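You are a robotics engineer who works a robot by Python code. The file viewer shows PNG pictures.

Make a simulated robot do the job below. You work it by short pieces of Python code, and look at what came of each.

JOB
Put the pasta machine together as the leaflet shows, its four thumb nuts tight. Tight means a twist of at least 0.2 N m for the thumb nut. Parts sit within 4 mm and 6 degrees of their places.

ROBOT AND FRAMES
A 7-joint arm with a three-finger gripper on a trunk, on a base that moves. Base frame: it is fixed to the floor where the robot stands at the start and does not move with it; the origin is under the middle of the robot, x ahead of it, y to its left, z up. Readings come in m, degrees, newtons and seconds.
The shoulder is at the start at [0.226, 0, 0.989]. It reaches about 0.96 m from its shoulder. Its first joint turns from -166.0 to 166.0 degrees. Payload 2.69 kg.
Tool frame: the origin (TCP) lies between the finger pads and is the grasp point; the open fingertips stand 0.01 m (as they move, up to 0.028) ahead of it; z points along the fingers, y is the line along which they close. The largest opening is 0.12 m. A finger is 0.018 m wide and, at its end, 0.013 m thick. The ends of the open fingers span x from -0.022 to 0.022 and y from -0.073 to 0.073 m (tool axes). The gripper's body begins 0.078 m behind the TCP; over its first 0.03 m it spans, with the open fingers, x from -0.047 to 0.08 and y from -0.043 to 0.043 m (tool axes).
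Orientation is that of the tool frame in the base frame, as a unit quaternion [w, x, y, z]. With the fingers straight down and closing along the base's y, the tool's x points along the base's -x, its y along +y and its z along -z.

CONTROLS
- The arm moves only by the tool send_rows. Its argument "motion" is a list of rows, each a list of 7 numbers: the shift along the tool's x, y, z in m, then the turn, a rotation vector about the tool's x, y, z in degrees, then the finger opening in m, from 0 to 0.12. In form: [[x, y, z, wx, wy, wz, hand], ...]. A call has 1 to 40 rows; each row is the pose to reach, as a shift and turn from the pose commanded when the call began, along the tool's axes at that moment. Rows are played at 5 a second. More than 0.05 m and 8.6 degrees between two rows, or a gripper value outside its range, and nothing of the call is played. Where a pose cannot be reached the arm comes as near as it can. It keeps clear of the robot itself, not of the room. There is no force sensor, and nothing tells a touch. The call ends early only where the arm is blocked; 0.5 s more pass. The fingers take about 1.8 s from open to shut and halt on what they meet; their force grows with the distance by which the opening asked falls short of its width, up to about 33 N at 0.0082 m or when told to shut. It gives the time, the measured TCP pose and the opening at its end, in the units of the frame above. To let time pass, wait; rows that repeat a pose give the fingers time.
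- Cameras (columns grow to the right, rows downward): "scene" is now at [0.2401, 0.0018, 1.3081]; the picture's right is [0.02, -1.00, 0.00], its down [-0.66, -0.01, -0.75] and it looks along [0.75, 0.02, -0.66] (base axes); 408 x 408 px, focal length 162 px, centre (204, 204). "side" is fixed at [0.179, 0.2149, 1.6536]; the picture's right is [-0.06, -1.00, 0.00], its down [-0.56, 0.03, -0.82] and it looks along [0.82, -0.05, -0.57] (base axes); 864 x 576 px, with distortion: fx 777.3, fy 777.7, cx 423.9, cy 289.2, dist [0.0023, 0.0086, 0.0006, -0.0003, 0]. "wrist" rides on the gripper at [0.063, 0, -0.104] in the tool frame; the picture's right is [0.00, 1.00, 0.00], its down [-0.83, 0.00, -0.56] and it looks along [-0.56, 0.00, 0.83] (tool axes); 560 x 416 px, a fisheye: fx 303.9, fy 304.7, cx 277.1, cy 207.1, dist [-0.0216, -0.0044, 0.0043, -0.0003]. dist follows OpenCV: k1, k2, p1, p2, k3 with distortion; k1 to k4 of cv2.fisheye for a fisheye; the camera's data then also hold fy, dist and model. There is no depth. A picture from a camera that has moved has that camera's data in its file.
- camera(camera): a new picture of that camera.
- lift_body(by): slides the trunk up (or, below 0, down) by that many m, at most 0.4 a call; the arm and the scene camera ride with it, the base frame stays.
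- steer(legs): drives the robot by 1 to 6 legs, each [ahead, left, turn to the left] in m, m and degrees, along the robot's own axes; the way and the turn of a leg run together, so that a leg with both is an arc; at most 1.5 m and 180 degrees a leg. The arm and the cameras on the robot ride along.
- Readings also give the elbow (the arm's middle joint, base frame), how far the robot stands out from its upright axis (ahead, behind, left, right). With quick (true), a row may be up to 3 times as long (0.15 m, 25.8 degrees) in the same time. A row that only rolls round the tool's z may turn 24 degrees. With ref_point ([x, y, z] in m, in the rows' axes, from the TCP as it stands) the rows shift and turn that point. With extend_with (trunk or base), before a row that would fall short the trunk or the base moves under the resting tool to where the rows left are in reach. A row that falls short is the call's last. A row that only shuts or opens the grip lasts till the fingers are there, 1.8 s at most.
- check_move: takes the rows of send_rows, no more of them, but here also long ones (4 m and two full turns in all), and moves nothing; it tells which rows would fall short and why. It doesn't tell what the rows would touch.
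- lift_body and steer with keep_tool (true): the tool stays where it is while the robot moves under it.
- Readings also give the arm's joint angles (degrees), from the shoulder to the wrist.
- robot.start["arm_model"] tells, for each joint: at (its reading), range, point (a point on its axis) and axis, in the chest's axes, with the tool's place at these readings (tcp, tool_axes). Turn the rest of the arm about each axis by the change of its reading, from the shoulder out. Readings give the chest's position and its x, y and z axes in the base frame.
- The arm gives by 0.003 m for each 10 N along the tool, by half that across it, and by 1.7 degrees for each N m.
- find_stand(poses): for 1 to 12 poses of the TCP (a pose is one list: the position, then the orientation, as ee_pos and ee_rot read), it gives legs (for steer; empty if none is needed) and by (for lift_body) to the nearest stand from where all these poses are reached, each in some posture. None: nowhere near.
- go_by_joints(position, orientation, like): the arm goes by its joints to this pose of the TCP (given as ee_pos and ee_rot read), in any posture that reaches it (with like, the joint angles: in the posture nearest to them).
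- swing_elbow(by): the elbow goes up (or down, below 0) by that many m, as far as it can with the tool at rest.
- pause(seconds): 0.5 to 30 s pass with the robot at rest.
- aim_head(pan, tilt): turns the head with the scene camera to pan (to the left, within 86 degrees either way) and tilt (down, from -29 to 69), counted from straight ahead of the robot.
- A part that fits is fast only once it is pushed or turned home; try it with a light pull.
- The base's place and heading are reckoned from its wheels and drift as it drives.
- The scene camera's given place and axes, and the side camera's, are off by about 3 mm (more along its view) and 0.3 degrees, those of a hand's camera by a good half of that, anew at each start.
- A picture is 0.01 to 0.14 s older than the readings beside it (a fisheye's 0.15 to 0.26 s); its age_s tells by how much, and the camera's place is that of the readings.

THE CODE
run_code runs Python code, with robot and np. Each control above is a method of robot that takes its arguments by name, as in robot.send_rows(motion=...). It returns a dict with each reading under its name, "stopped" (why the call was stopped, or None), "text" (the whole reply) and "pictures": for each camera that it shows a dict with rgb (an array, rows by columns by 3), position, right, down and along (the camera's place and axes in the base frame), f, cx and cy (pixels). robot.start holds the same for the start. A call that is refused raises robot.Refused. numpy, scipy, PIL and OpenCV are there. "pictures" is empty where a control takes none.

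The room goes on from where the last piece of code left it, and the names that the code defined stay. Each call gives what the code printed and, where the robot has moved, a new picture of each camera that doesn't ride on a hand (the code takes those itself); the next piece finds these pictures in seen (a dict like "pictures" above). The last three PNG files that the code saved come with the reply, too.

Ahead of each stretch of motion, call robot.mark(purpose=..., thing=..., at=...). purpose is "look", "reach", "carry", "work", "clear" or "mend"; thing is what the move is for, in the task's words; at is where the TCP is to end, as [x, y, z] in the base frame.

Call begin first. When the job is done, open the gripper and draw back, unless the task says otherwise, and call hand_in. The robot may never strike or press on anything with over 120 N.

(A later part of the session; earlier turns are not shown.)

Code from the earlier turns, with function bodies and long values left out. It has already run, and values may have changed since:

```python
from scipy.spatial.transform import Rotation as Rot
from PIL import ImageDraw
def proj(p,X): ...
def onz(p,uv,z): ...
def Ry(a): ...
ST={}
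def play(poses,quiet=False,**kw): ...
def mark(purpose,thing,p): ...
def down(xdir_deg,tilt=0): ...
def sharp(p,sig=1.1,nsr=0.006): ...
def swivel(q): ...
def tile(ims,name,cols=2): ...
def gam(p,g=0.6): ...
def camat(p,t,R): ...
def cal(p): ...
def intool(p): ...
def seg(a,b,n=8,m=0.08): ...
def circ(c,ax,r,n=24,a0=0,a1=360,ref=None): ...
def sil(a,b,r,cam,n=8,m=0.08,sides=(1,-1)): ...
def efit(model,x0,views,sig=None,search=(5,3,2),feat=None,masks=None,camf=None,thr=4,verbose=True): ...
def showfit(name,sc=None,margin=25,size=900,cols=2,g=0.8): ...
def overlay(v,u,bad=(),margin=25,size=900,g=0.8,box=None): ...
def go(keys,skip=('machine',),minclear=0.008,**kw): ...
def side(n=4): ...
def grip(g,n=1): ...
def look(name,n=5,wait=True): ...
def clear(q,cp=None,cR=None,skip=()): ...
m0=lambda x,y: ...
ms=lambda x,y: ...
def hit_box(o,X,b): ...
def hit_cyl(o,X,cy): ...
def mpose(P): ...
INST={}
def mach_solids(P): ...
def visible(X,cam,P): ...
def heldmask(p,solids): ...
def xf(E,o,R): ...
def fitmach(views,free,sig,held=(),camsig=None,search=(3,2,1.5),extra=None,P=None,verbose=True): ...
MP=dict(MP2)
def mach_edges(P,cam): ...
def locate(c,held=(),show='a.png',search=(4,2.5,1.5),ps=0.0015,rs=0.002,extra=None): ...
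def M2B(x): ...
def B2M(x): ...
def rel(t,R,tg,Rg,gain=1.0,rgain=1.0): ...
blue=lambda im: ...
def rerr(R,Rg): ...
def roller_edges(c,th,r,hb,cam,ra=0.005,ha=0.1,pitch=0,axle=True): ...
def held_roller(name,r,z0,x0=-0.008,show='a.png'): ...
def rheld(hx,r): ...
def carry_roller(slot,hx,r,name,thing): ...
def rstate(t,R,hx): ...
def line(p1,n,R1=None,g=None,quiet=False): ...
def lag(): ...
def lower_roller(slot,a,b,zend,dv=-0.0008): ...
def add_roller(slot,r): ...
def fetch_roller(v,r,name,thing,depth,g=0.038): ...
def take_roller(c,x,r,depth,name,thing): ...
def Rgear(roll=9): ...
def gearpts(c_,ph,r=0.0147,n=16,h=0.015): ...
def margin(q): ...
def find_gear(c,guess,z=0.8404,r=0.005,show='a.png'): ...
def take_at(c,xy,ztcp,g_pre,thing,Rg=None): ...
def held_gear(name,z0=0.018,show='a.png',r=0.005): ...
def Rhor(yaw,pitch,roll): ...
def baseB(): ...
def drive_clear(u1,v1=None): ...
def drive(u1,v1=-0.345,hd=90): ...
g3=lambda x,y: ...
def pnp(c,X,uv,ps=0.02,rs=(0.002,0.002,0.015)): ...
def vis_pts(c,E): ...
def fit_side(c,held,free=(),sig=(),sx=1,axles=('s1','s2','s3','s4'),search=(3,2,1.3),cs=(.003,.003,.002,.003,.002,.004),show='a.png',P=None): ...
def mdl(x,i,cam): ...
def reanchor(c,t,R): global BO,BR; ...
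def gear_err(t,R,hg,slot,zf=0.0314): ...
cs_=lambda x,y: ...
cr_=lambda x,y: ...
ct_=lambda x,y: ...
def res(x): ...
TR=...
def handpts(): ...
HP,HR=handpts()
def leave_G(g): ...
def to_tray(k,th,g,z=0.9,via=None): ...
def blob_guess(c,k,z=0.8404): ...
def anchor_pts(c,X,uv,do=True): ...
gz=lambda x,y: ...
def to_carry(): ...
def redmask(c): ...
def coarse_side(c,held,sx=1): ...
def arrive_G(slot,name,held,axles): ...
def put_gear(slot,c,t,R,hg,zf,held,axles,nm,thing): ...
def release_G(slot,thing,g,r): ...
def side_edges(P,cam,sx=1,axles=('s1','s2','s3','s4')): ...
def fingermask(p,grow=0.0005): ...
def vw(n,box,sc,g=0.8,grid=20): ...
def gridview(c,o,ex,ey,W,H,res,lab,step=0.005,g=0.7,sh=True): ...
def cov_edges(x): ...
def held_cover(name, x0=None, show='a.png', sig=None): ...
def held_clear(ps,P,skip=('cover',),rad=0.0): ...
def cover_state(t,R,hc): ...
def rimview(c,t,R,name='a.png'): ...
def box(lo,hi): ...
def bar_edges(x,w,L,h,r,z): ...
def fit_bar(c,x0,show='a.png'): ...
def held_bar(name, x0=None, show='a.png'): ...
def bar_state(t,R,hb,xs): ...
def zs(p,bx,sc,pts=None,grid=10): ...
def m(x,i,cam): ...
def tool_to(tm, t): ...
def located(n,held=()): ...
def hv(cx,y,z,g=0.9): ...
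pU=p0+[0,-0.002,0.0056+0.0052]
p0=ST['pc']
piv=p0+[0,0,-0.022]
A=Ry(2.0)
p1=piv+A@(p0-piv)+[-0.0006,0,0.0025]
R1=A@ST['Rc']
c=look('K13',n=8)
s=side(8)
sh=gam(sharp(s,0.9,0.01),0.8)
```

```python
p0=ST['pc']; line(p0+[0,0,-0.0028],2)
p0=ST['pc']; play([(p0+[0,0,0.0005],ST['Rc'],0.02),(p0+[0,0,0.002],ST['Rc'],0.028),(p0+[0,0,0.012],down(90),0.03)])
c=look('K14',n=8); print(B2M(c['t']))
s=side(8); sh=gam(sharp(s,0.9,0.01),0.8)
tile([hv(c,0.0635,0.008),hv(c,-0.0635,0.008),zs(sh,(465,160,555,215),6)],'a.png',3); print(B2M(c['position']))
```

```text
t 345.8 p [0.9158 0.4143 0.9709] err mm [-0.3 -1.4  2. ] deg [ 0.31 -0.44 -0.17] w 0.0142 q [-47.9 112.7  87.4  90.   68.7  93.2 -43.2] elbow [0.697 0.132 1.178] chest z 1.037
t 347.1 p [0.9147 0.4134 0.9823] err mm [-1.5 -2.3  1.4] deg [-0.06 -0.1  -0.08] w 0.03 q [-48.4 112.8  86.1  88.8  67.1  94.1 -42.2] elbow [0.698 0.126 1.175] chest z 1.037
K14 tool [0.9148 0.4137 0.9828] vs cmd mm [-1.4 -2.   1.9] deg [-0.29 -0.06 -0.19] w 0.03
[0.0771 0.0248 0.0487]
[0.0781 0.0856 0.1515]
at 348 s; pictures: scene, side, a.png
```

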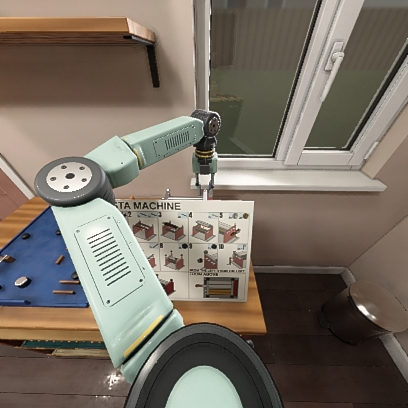

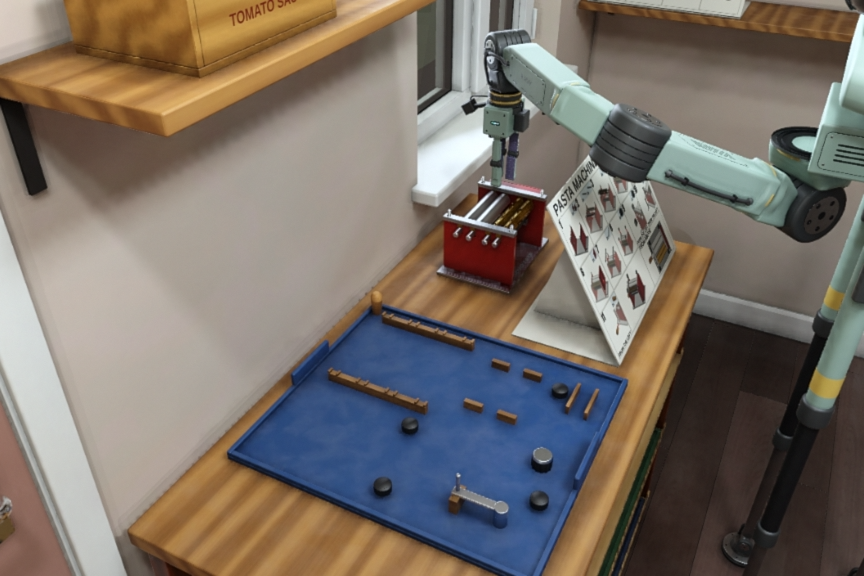

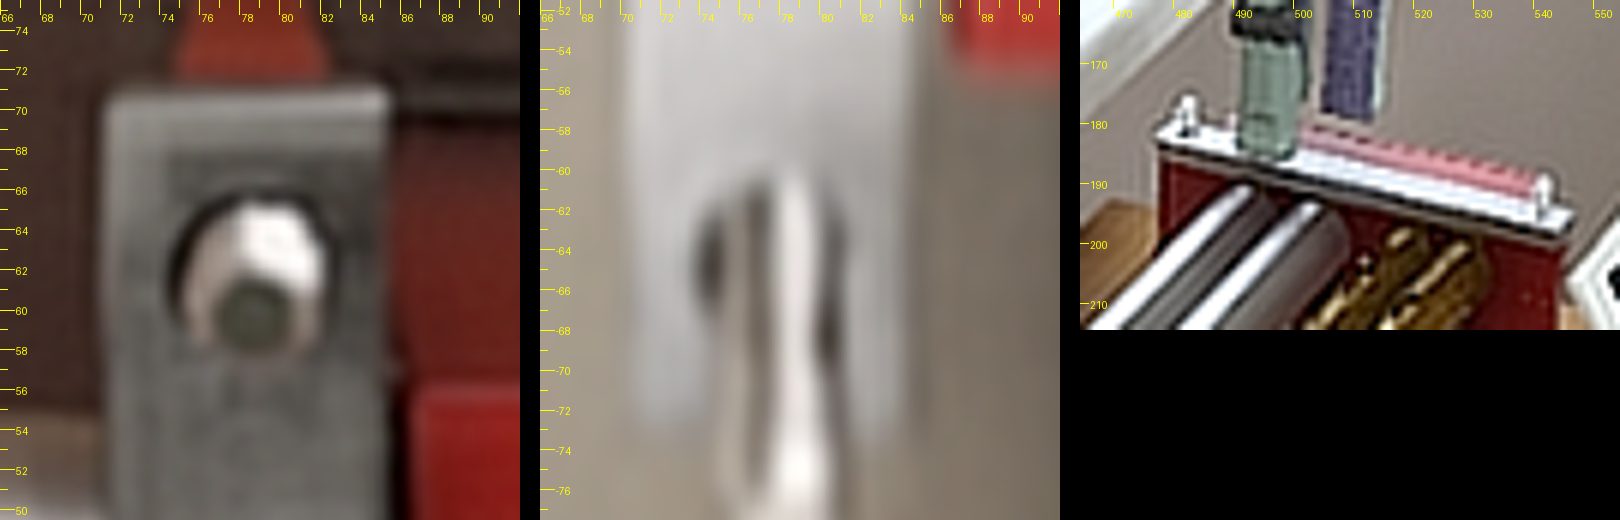

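```python
cK=cal('K5'); s=side(8)
i1=gridview(cK,[0.44,0.21,0.8365],[1,0,0],[0,-1,0],0.13,0.15,0.00018,((0.44,1),(0.21,-1)),g=0.7)
i2=zs(gam(sharp(s,0.9,0.01),0.7),(520,360,620,440),8)
tile([i1,i2],'a.png',2)
t_,R_=ST['p'],ST['R']
G_=np.array([[x,0,z] for x in (0.06,0.07,0.08,0.09,0.10,0.11) for z in (-0.08,-0.10,-0.12,-0.14)])
u_=proj(s,t_+G_@R_.T)
zs(gam(sharp(s,0.9,0.01),0.7),(440,60,550,170),9,u_).save('b.png')
print(HP.round(3),HR)
```

```text
[[-0.018 -0.034 -0.087]
 [-0.018 -0.034 -0.11 ]
 [-0.018 -0.034 -0.135]
 [-0.018  0.    -0.087]
 [-0.018  0.    -0.11 ]
 [-0.018  0.    -0.135]
 [-0.018  0.034 -0.087]
 [-0.018  0.034 -0.11 ]
 [-0.018  0.034 -0.135]
 [ 0.    -0.034 -0.087]
 [ 0.    -0.034 -0.11 ]
 [ 0.    -0.034 -0.135]
 [ 0.     0.    -0.087]
 [ 0.     0.    -0.11 ]
 [ 0.     0.    -0.135]
 [ 0.     0.034 -0.087]
 [ 0.     0.034 -0.11 ]
 [ 0.     0.034 -0.135]
 [ 0.018 -0.034 -0.087]
 [ 0.018 -0.034 -0.11 ]
 [ 0.018 -0.034 -0.135]
 [ 0.018  0.    -0.087]
 [ 0.018  0.    -0.11 ]
 [ 0.018  0.    -0.135]
 [ 0.018  0.034 -0.087]
 [ 0.018  0.034 -0.11 ]
 [ 0.018  0.034 -0.135]
 [-0.038 -0.013 -0.087]
 [-0.038  0.013 -0.087]
 [-0.038 -0.013 -0.11 ]
 [-0.038  0.013 -0.11 ]
 [ 0.069  0.    -0.116]
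 [ 0.045  0.    -0.135]
 [ 0.     0.    -0.15 ]
 [ 0.     0.    -0.175]
 [ 0.     0.    -0.2  ]] [0.0105 0.0105 0.0105 0.0105 0.0105 0.0105 0.0105 0.0105 0.0105 0.0105 0.0105 0.0105 0.0105 0.0105 0.0105 0.0105 0.0105 0.0105 0.0105 0.0105 0.0105 0.0105
 0.0105 0.0105 0.0105 0.0105 0.0105 0.0105 0.0105 0.0105 0.0105 0.023  0.012  0.04   0.04   0.04  ]
at 348 s; pictures: a.png, b.png
```

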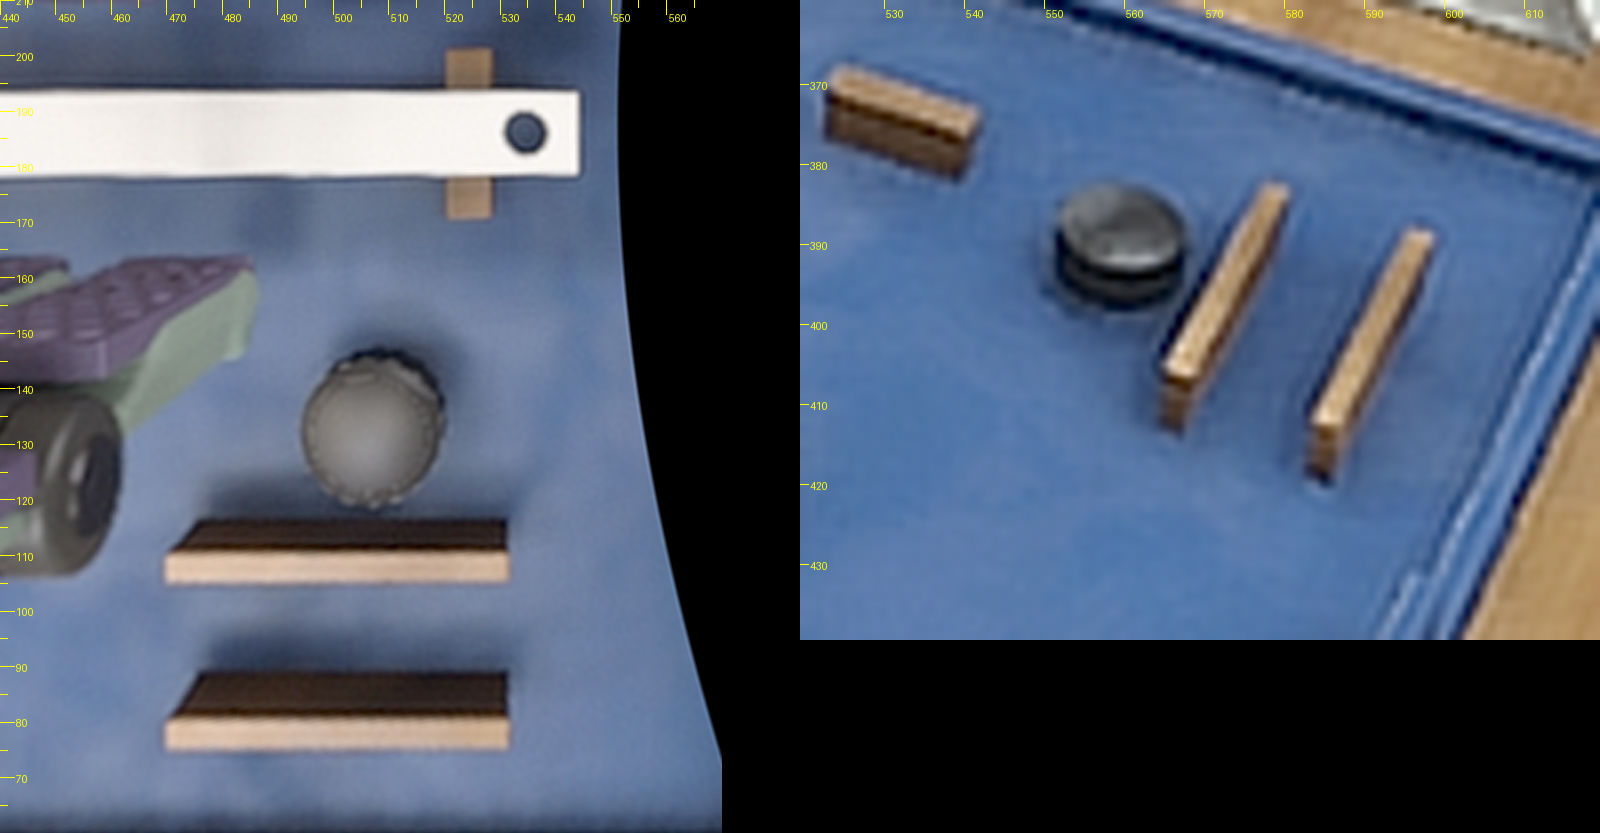

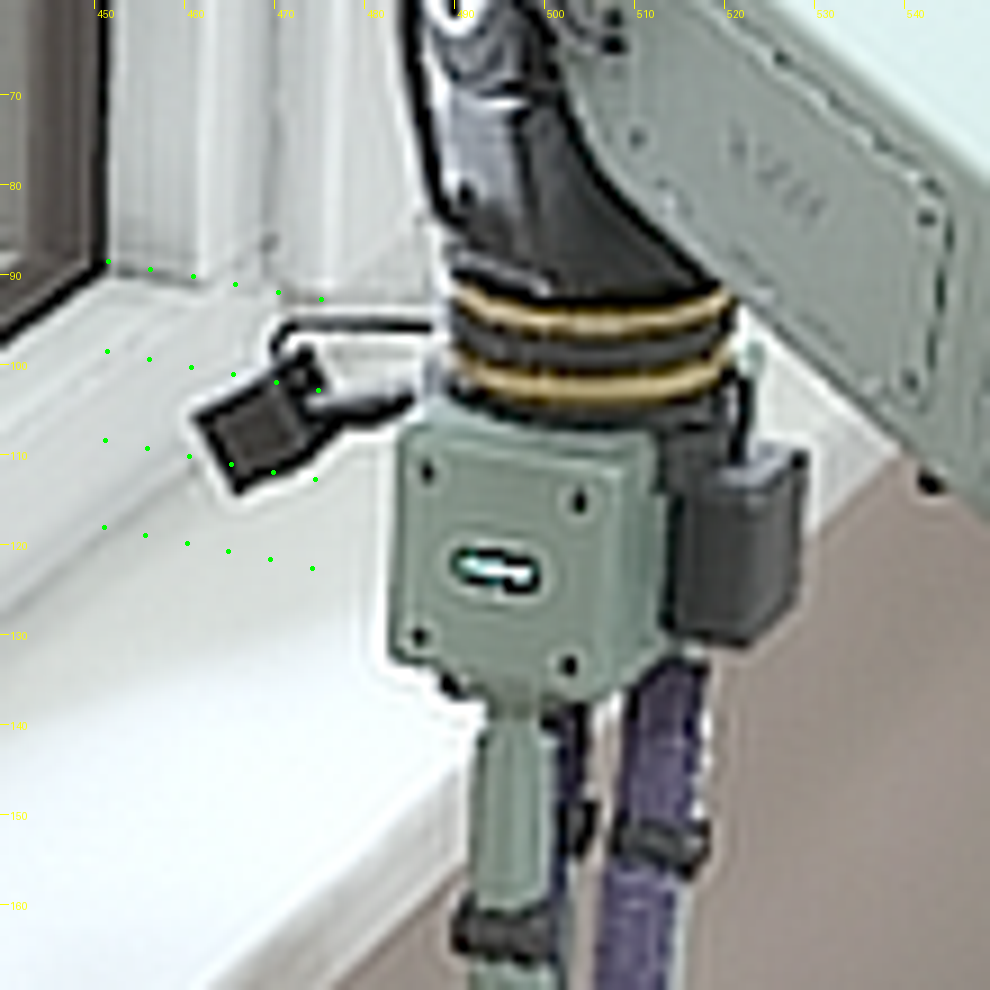

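```python
mark('reach','thumb nut',[0.5063,0.134,0.8575])
p0=ST['pc']
ks=[(p0+[-0.01,-0.003,0.035],None,0.034),([0.62,0.38,1.02],down(97),0.036),([0.51,0.28,1.0],down(102),0.036),([0.5063,0.145,0.95],down(105),0.036),([0.5063,0.136,0.895],None,0.036,0.7)]
go(ks,skip=())
c=look('N1'); vw('N1',(150,20,400,260),5,0.6,10).save('a.png')
```

```text
rows 21 clear (0.058, 'hand-wall', 0) | t 352.1 p [0.506  0.1338 0.8955] err mm [-0.3 -2.2  0.5] deg [-0.15 -0.06 -0.31] w 0.0363 q [-111.9  100.9   84.8  104.6   78.2   92.4   -8.4] elbow [ 0.582 -0.217  1.109] chest z 1.037
N1 tool [0.5062 0.1345 0.8947] vs cmd mm [-0.1 -1.5 -0.3] deg [-0.34  0.04 -0.28] w 0.0363
at 353 s; pictures: scene, side, a.png
```

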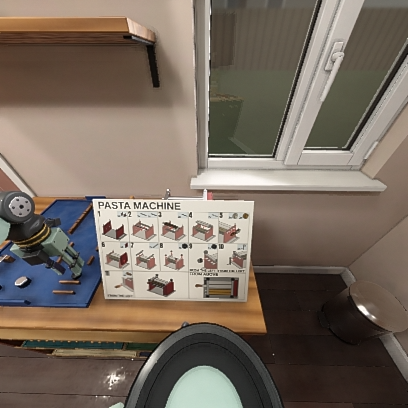

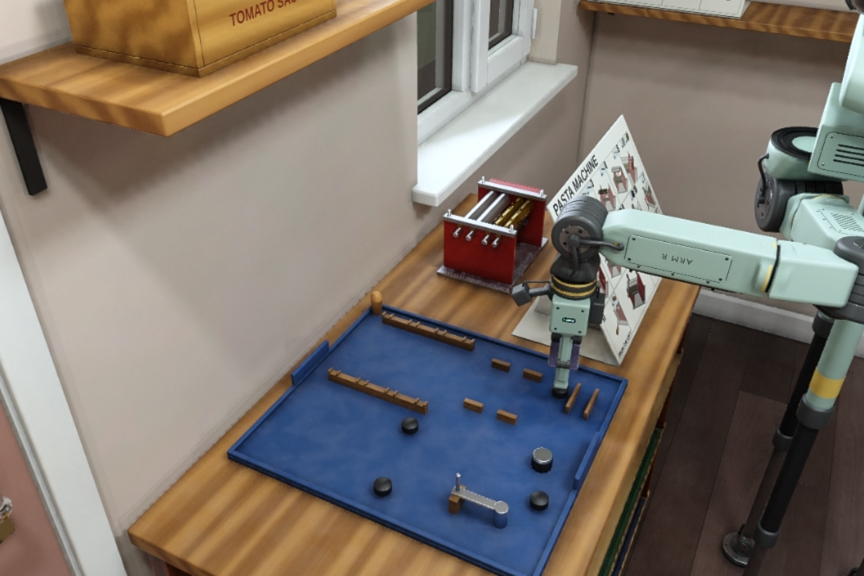

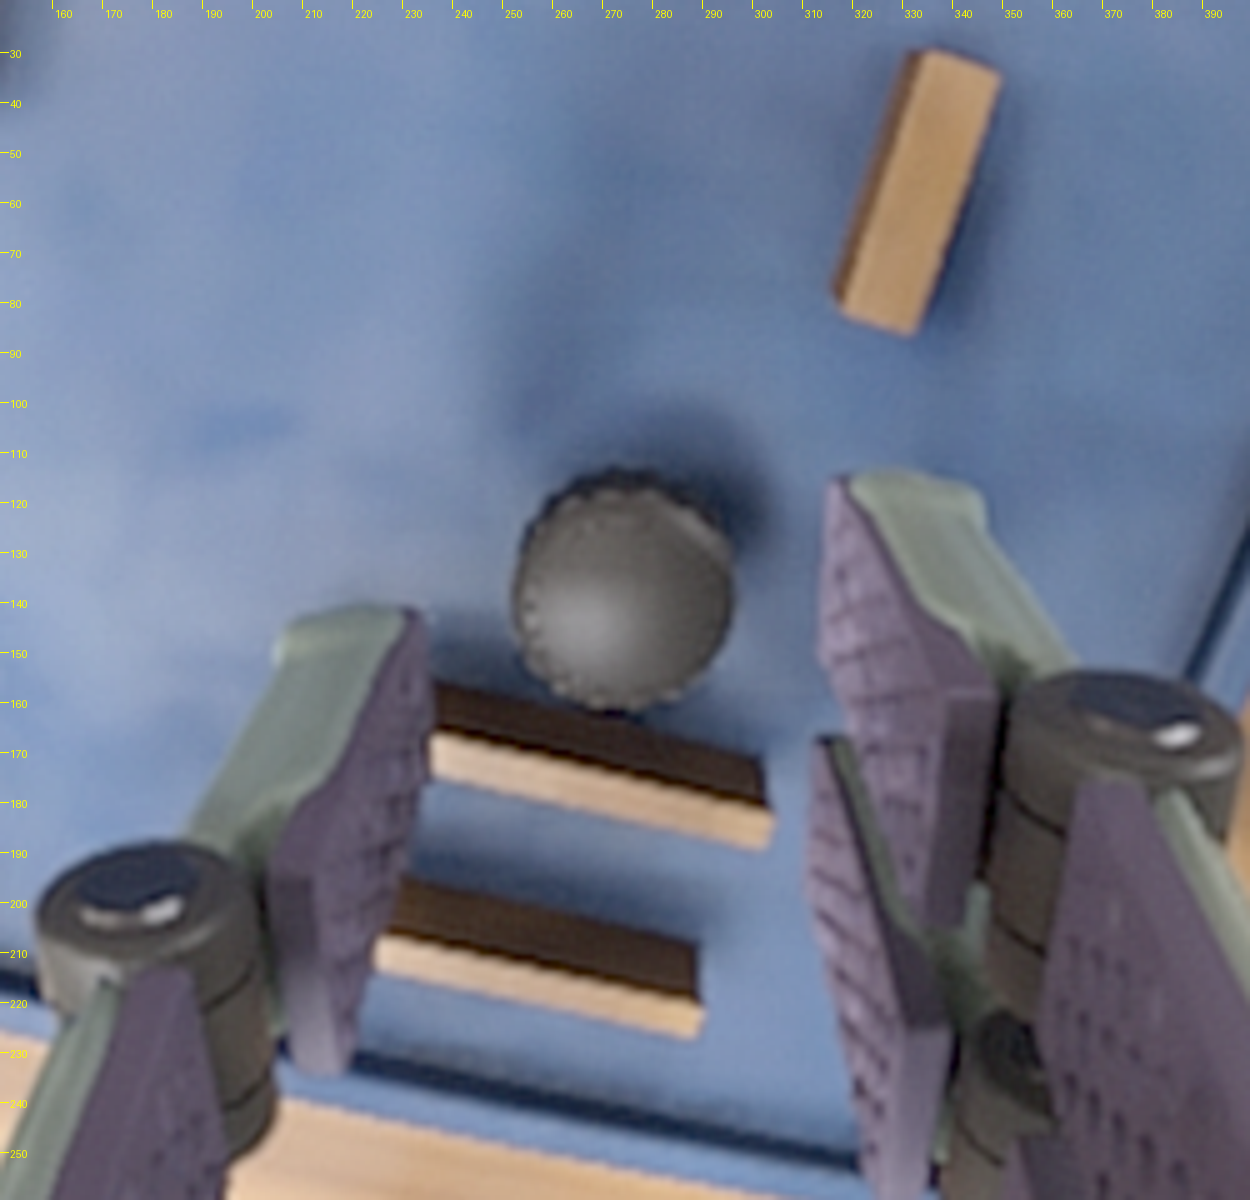

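```python
def nut_edges(cen,z1,z0,r,cam,up=np.array([0,0,1.])):
    d=cam-np.array([cen[0],cen[1],z1]); d=d-up*(d@up); d/=np.linalg.norm(d)
    return np.vstack([circ([cen[0],cen[1],z1],up,r,22,95,265,ref=d),circ([cen[0],cen[1],z0],up,r,14,-60,60,ref=d)])
g0=onz(c,(274,140),0.838)
x=efit(lambda x,i,cam:nut_edges(x[:2],x[2],x[3],x[4],cam),[g0[0],g0[1],0.838,0.829,0.0125],[c],[.003,.003,.0001,.004,.001],search=(3,2,1.3),masks=[None]); showfit('b.png',size=700)
im=gridview(c,[0.46,0.19,0.8385],[1,0,0],[0,-1,0],0.09,0.1,0.0001,((0.46,1),(0.19,-1)),g=0.6); d=ImageDraw.Draw(im)
Rg=down(105); tg=np.array([x[0],x[1],0])+Rg@[0.001,0,0]
for x0,x1,sg in ((-0.009,0.009,-1),(0.004,0.022,1),(-0.022,-0.004,1)):
    Q=[tg+Rg@[a,sg*b,0] for a,b in ((x0,0.012),(x1,0.012),(x1,0.0295),(x0,0.0295),(x0,0.012))]; d.line([((q_[0]-0.46)/0.0001,(0.19-q_[1])/0.0001) for q_ in Q],fill=(0,255,0))
im.save('a.png')
s=side(8); ims=[]
for k in ('n1','n2','n3'):
    u_=proj(s,TR[k]); ims.append(zs(gam(sharp(s,0.9,0.01),0.55),(u_[0]-16,u_[1]-12,u_[0]+16,u_[1]+20),14,proj(s,np.array([[TR[k][0]-0.0125,TR[k][1],z] for z in (0.8265,0.8305,0.8345,0.8385)]))))
tile(ims,'c.png',3)
```

```text
n 32 med px 0.22 x [0.5064 0.132  0.838  0.8244 0.0125] sd [0.0001 0.0002 0.0001 0.0011 0.0001]
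at 353 s; pictures: b.png, a.png, c.png
```

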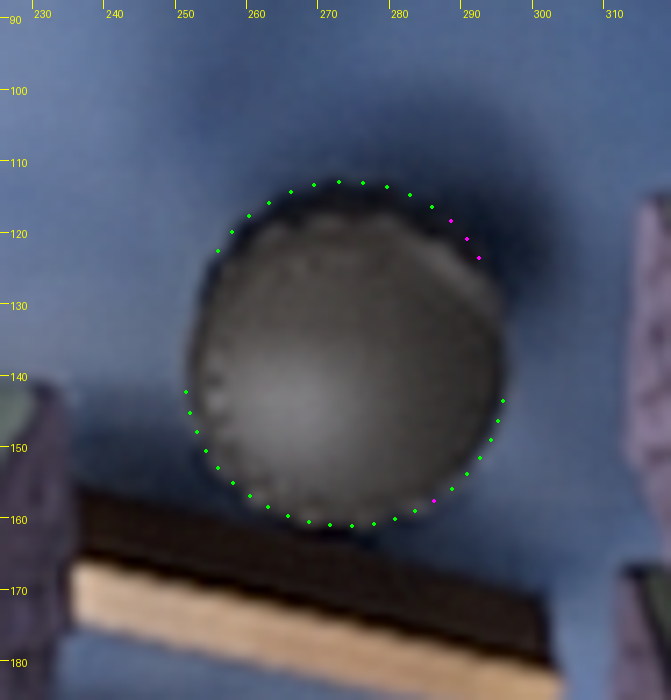

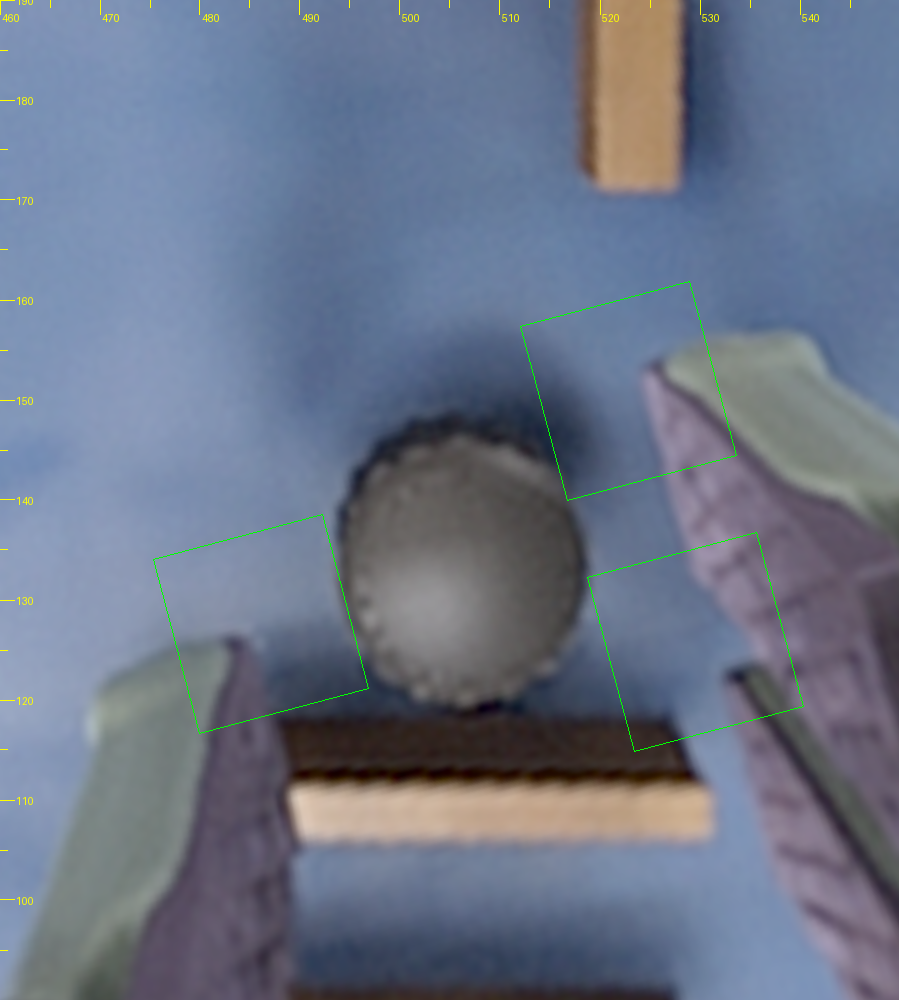

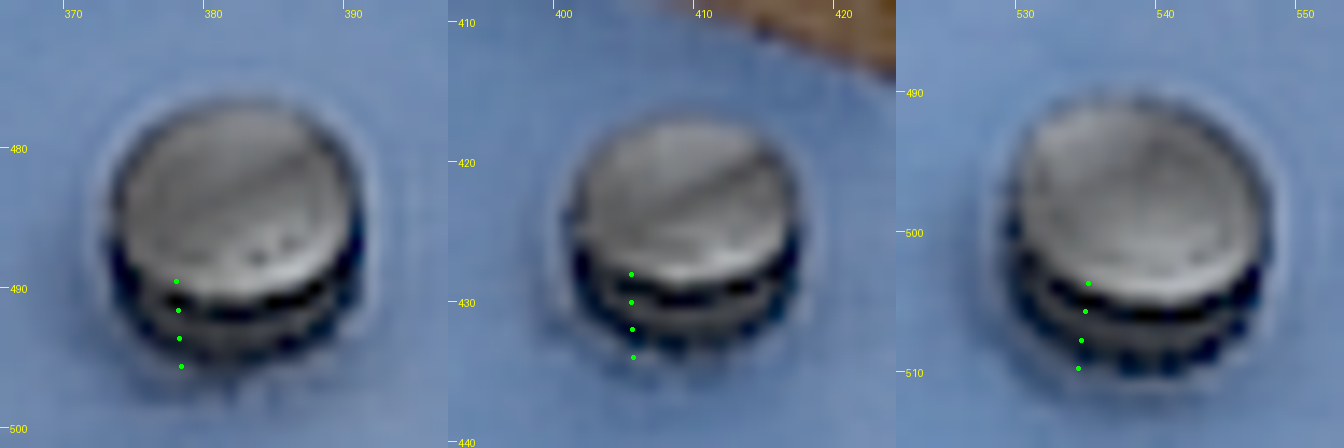

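```python
def find_nut(c,g0,z0=0.8265,show=None):
    x=efit(lambda x,i,cam:nut_edges(x[:2],z0+0.0135,z0,x[2],cam),[g0[0],g0[1],0.0125],[c],[.003,.003,.0005],search=(4,2,1.3),masks=[fingermask(c)])
    if show: showfit(show,size=700)
    return x
x=find_nut(c,[0.5063,0.1328])
take_at(c,np.r_[x[:2],0]+Rg@[0.0006,0,0],0.8578,0.034,'thumb nut',Rg)
c=look('N2')
def held_nut(name,zb,show='a.png',x0=(0,0)):
    # tool axes; zb: depth of the nut's underside along the tool
    def model(x,i,cam):
        return np.vstack([circ([x[0],x[1],zb-0.0135],[0,0,1],x[2],16,125,235,ref=[1,0,0]),circ([x[0],x[1],zb],[0,0,1],x[2],14,-45,45,ref=[1,0,0])])
    x=efit(model,[x0[0],x0[1],0.0125],[intool(name)],[.003,.002,.0005],search=(4,2,1.3),masks=[None])
    if show: showfit(show,margin=30,size=900,g=0.55)
    return x
zb=c['t'][2]-0.8265; print(zb); hn=held_nut('N2',zb)
```

```text
n 32 med px 0.23 x [0.5062 0.1328 0.0124] sd [0.0001 0.0001 0.0001]
rows 5 clear (0.069, 'hand-leaf', 2) | t 353.9 p [0.506  0.1324 0.8585] err mm [-0.1 -2.5  0.4] deg [ 0.02 -0.01 -0.01] w 0.0348 q [-112.5   98.3   88.   106.2   81.4   89.3   -9.3] elbow [ 0.576 -0.222  1.09 ] chest z 1.037
t 354.8 p [0.5061 0.1324 0.8584] err mm [-0.  -2.4  0.3] deg [ 0.02 -0.01 -0.01] w 0.0243 q [-112.5   98.3   88.   106.2   81.4   89.3   -9.3] elbow [ 0.576 -0.222  1.09 ] chest z 1.037
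N2 tool [0.5064 0.1327 0.8583] vs cmd mm [ 0.3 -2.2  0.2] deg [-0.22  0.05 -0.02] w 0.0243
0.03183593330529244
n 22 med px 0.37 x [-0.0004  0.0002  0.0125] sd [0.0001 0.0002 0.0001]
at 355 s; pictures: scene, side, a.png
```

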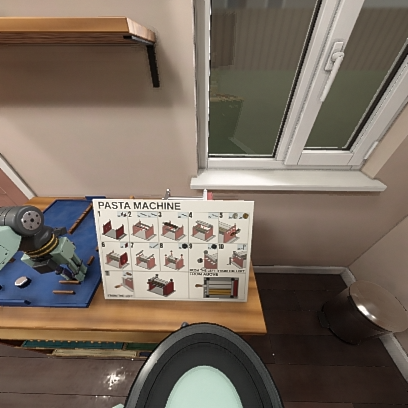

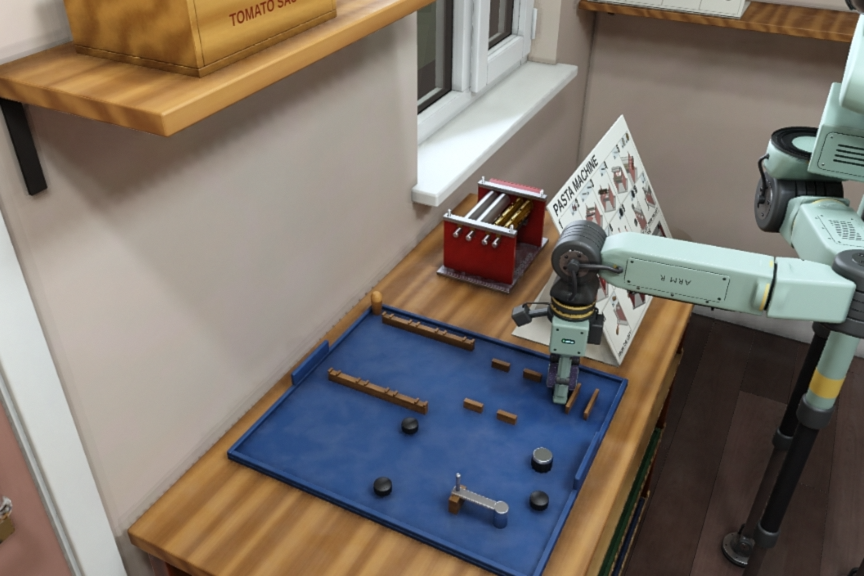

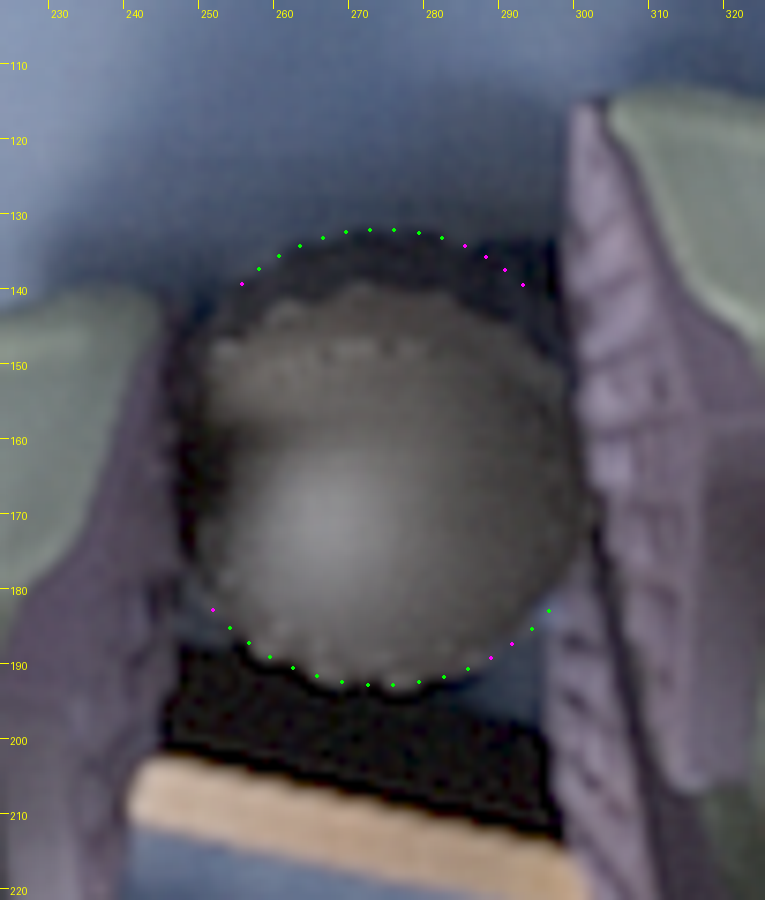

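```python
def stud(k): return np.array([{'L':-1,'R':1}[k[0]]*0.0784,{'F':-1,'R':1}[k[1]]*0.0635,0.0204])
BOFF={'L':(-0.0003,-0.0004),'R':(-0.0003,0.0)}
def top_extra(P,cam):
    E=[]
    for k,sx in (('L',-1),('R',1)):
        cx=sx*0.0784+BOFF[k][0]; cy=BOFF[k][1]
        for s_ in (1,-1):
            E.append(seg([cx+s_*0.0069,cy-0.0723,0.0078],[cx+s_*0.0069,cy+0.0723,0.0078],22,.03))
            E.append(seg([cx-0.007,cy+s_*0.0723,0.0078],[cx+0.007,cy+s_*0.0723,0.0078],4,.25))
        for sy in (1,-1):
            kk=k+('R' if sy>0 else 'F')
            if 'nut'+kk not in INST: E.append(sil([sx*0.0784,sy*0.0635,0.009],[sx*0.0784,sy*0.0635,0.019],0.00305,cam,4,.1))
    return np.vstack(E)
for k,sx in (('L',-1),('R',1)): INST['bar'+k]=('box',[sx*0.0784+BOFF[k][0]-0.0066,-0.072,0],[sx*0.0784+BOFF[k][0]+0.0066,0.072,0.0075])
INST['cover']=('box',[0.0867,-0.0562,-0.105],[0.1077,0.0562,0.0066])
S_=M2B(stud('RR')); TH0=205
mark('carry','thumb nut',S_+[0,0,zb-0.002])
p0=ST['pc']
ks=[(p0+[0,0.003,0.06],None,None,0.9),([0.51,0.30,1.0],down(125),None),([0.66,0.41,1.025],down(160),None),([0.88,0.45,1.03],down(TH0),None),(S_+[0,0,0.028+zb],None,None,0.7)]
go(ks,skip=('machine',)); print(swivel(ST['q']),clear(ST['q'],skip=('machine',)))
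HN=[('cyl',[0,0,zb-0.015],[0,0,zb],0.013)]
c=look('N3'); hn2=held_nut('N3',zb,show=None); t,R=locate(c,HN,show='a.png',extra=top_extra); cc=camat(c,t,R)
overlay(cc,proj(cc,circ(S_,[0,0,1],0.002,12)[:,:3]),box=(235,85,315,200),size=900,g=0.7).save('b.png')
```

```text
rows 22 clear (0.063, 'wrist-wall', 20) | t 360.2 p [0.9146 0.451  1.0162] err mm [-1.4 -1.4  1.8] deg [-0.22 -0.61 -0.31] w 0.0243 q [ -42.1  116.4   89.7   76.1   63.8   96.2 -150.5] elbow [0.732 0.142 1.196] chest z 1.035
73.21258887552305 (0.065, 'wrist-wall')
N3 tool [0.9155 0.4509 1.0157] vs cmd mm [-0.6 -1.5  1.3] deg [-0.27 -0.64 -0.33] w 0.0243
n 30 med px 0.18 x [-0.0001  0.0003  0.0122] sd [0.0001 0.0001 0.    ]
locate: n 67 corr mm [ 0.8  0.7 -0.7] deg [ 0.03  0.03 -0.04] tool in frame [0.0786 0.0627 0.0809]
at 361 s; pictures: scene, side, a.png, b.png
```

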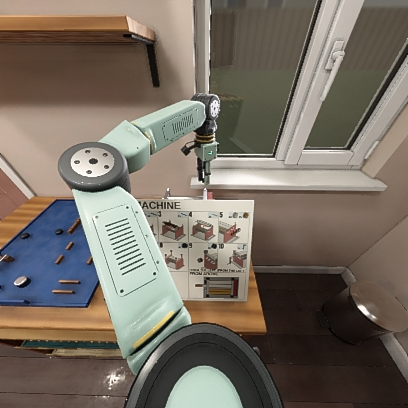

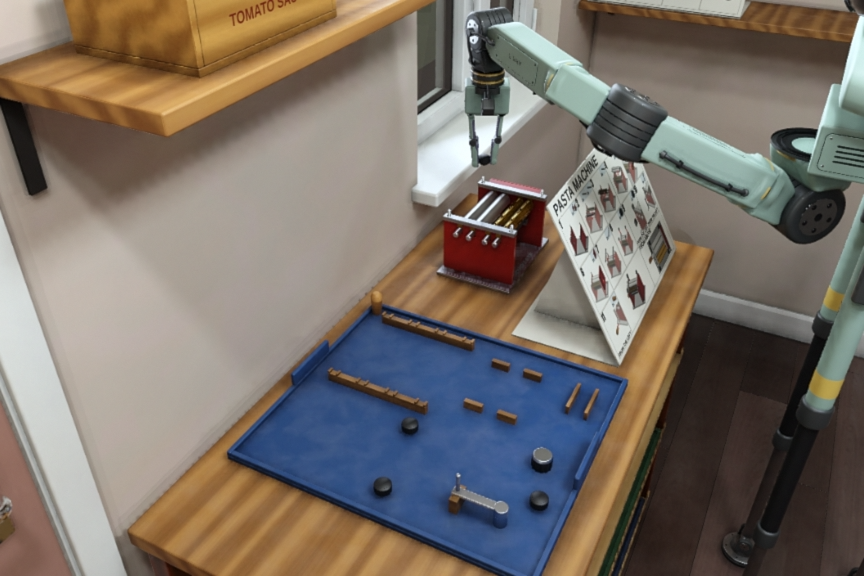

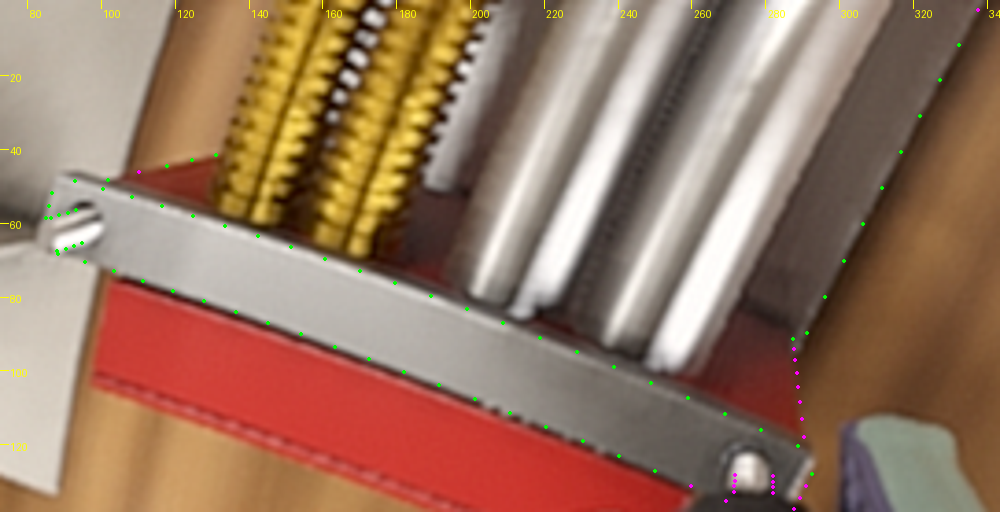

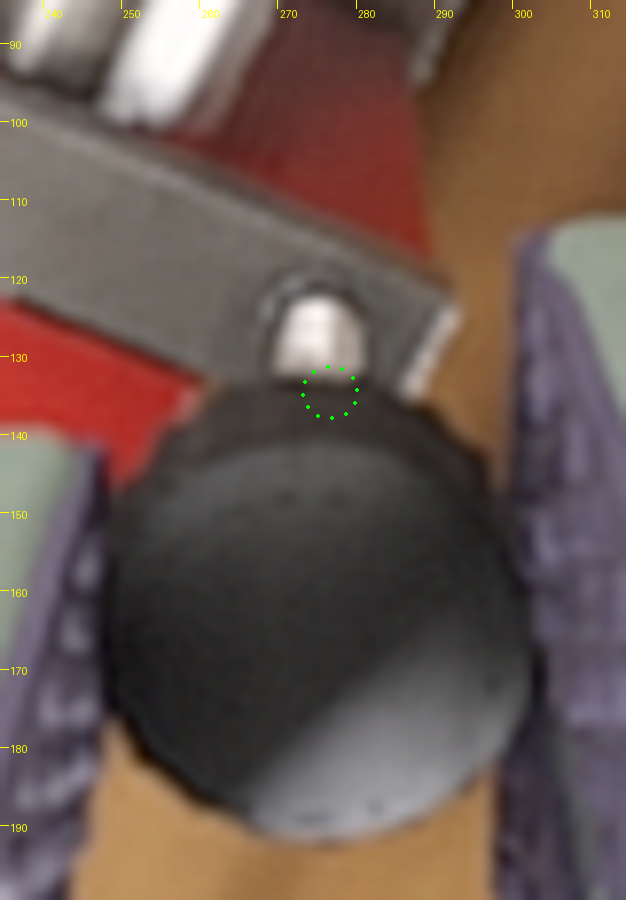

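```python
MP['ys']=0.063
def stud(k): return np.array([{'L':-1,'R':1}[k[0]]*0.0784,{'F':-1,'R':1}[k[1]]*0.063,0.0204])
def top_extra(P,cam):
    E=[]
    for k,sx in (('L',-1),('R',1)):
        cx=sx*0.0784+BOFF[k][0]; cy=BOFF[k][1]
        for s_ in (1,-1):
            E.append(seg([cx+s_*0.0069,cy-0.072,0.0078],[cx+s_*0.0069,cy+0.072,0.0078],22,.03))
            E.append(seg([cx-0.007,cy+s_*0.0718,0.0078],[cx+0.007,cy+s_*0.0718,0.0078],4,.25))
        for sy in (1,-1):
            kk=k+('R' if sy>0 else 'F')
            if 'nut'+kk not in INST: E.append(sil([sx*0.0784,sy*0.063,0.009],[sx*0.0784,sy*0.063,0.019],0.00315,cam,4,.1))
    return np.vstack(E)
def fit_stud(cc,k,show='a.png'):
    S0=M2B(stud(k)); zb_=MP['z']+0.008
    def model(x,i,cam):
        d=cam-S0; d[2]=0
        return np.vstack([sil([x[0],x[1],zb_+0.001],[x[0],x[1],zb_+0.007],0.003,cam,5,.05),circ([x[0],x[1],zb_-0.0005],[0,0,1],0.003,9,-60,60,ref=d)])
    x=efit(model,S0[:2],[cc],[.002,.002],search=(2.5,1.5,1.2),masks=[None],verbose=False)
    if show: showfit(show,margin=18,size=700)
    print('stud off the model mm',((x-S0[:2])*1000).round(2)); return np.r_[x,S0[2]]
t,R=locate(c,HN,show=None,extra=top_extra); cc=camat(c,t,R)
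Sx=fit_stud(cc,'RR'); hn=np.array([-0.0002,0.00025,zb]); nb=t+R@hn; print('nut underside - stud top mm',((nb-Sx)*1000).round(2),'tilt',rerr(R,down(TH0)))
```

```text
locate: n 67 corr mm [ 1.   0.6 -1.4] deg [ 0.07  0.05 -0.02] tool in frame [0.0788 0.0627 0.0802]
stud off the model mm [ 0.65 -0.22]
nut underside - stud top mm [ 0.17  0.09 27.95] tilt [-0.2  -0.59 -0.35]
at 361 s; pictures: a.png
```

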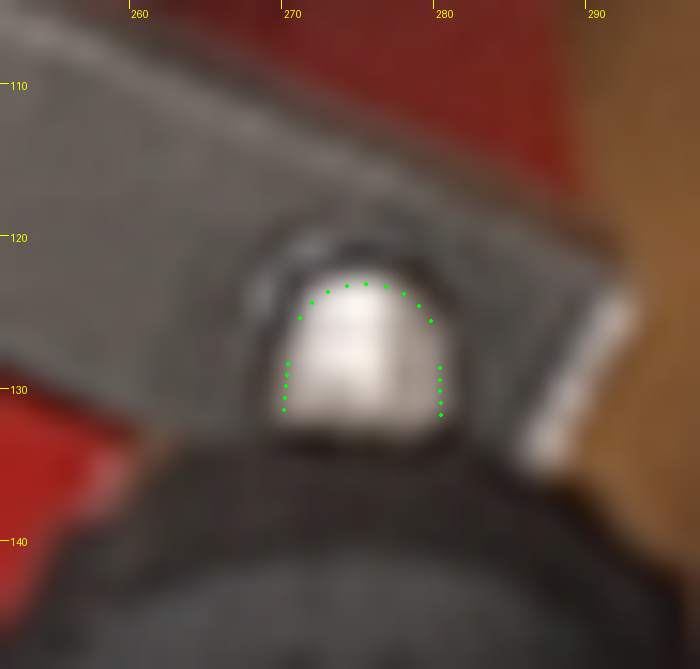

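```python
reanchor(c,t,R)
SX=M2B(stud('RR'))+[0.0003,-0.0002,0]
def nut_to(t,R,hn,tg,th,rg=0.8):
    Rg=down(th); dR=Rot.from_rotvec(Rot.from_matrix(Rg@R.T).as_rotvec()*rg).as_matrix()
    return ST['pc']+(np.array(tg)-(t+dR@R@hn)),dR@ST['Rc']
p1,R1=nut_to(t,R,hn,SX+[0,0,0.003],TH0)
go([(p1+[0,0,0.008],R1,None),(p1,R1,None,0.6)],v=0.014,blend=1.0)
c=look('N4'); t,R=locate(c,HN,show='a.png',extra=top_extra); print('nut underside - stud top mm',((t+R@hn-SX)*1000).round(2),'tilt',rerr(R,down(TH0)))
```

```text
re-anchored by [ 1.   0.6 -1.4] -0.02
rows 5 clear (0.06, 'elbow-leaf', 3) | t 362.0 p [0.917  0.4503 0.9912] err mm [ 0.1 -2.6  1.8] deg [-0.   -0.27 -0.13] w 0.0243 q [ -42.8  115.3   91.1   78.9   65.2   93.8 -152.1] elbow [0.727 0.145 1.189] chest z 1.035
N4 tool [0.9172 0.4503 0.9913] vs cmd mm [ 0.4 -2.5  1.9] deg [-0.14 -0.3  -0.24] w 0.0243
locate: n 64 corr mm [-0.9  0.4 -1.5] deg [-0.02  0.06  0.08] tool in frame [0.0786 0.0618 0.0557]
nut underside - stud top mm [-0.14 -0.7   3.49] tilt [-0.    0.23  0.09]
at 362 s; pictures: scene, side, a.png
```

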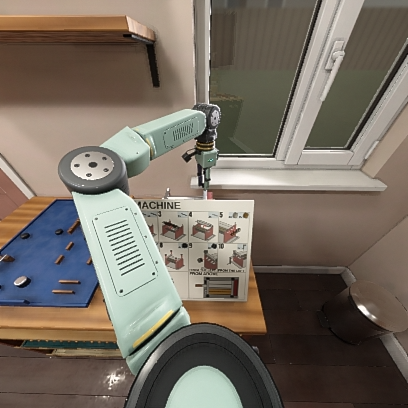

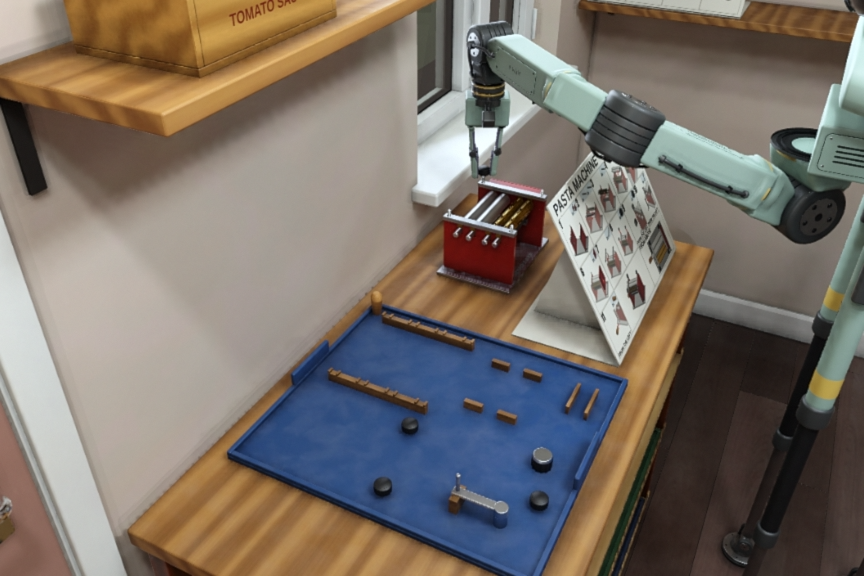

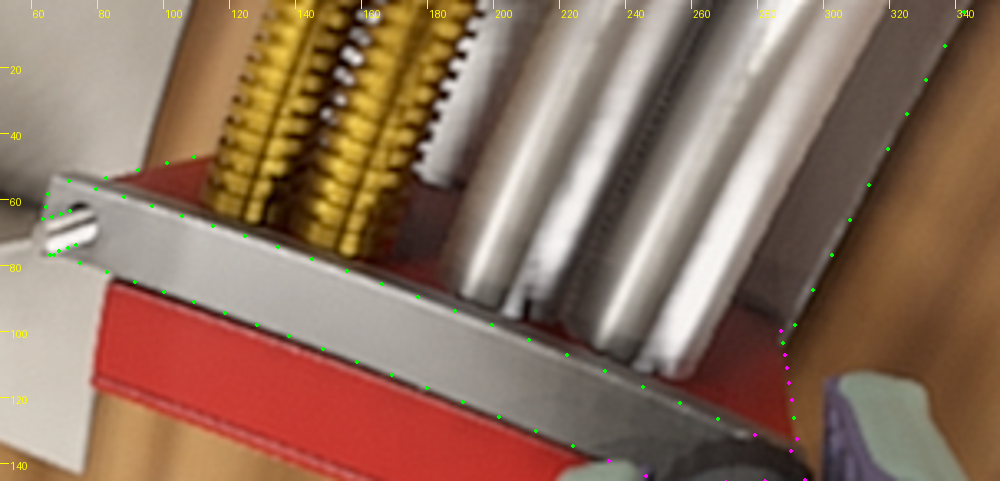

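```python
mark('work','thumb nut',SX+[0,0,zb-0.0124])
ZOFF=(t[2]-c['t'][2])
def nut_h(zb): return ST['p'][2]+ZOFF-zb-MP['z']-0.008     # underside above the bar
p0=ST['pc']+[0.0001,0.0007,0]; l0=lag()[2]
line(p0+[0,0,-0.0065],3,quiet=True); print(round(nut_h(zb),4),(lag()*1000).round(1),rerr(ST['R'],ST['Rc']))
for k in range(4):
    if lag()[2]-l0>0.0016: break
    line(ST['pc']+[0,0,-0.0025],1,quiet=True); print(round(nut_h(zb),4),(lag()*1000).round(1),rerr(ST['R'],ST['Rc']))
c=look('N5'); t,R=locate(c,HN,show=None,extra=top_extra); hn2=held_nut('N5',zb,show='a.png'); print('nut underside - stud top mm',((t+R@hn-SX)*1000).round(2),'tilt',rerr(R,down(TH0)))
s=side(8); zs(gam(sharp(s,0.9,0.01),0.7),(455,140,525,205),12).save('b.png')
```

```text
0.0099 [-1.  -1.3  2.4] [-0.11 -0.32 -0.13]
0.0098 [ 0.4 -1.9  4.8] [-0.11 -0.32 -0.25]
N5 tool [0.9181 0.4517 0.9849] vs cmd mm [ 1.1 -1.8  4.5] deg [-0.16 -0.61 -0.26] w 0.0243
locate: n 63 corr mm [-1.1  0.5 -1.6] deg [-0.05  0.1   0.08] tool in frame [0.0793 0.0633 0.0492]
n 27 med px 0.22 x [-0.      0.0003  0.0123] sd [0.0001 0.0001 0.0001]
nut underside - stud top mm [ 0.7   0.8  -3.06] tilt [-0.04 -0.03  0.08]
at 364 s; pictures: scene, side, a.png, b.png
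```

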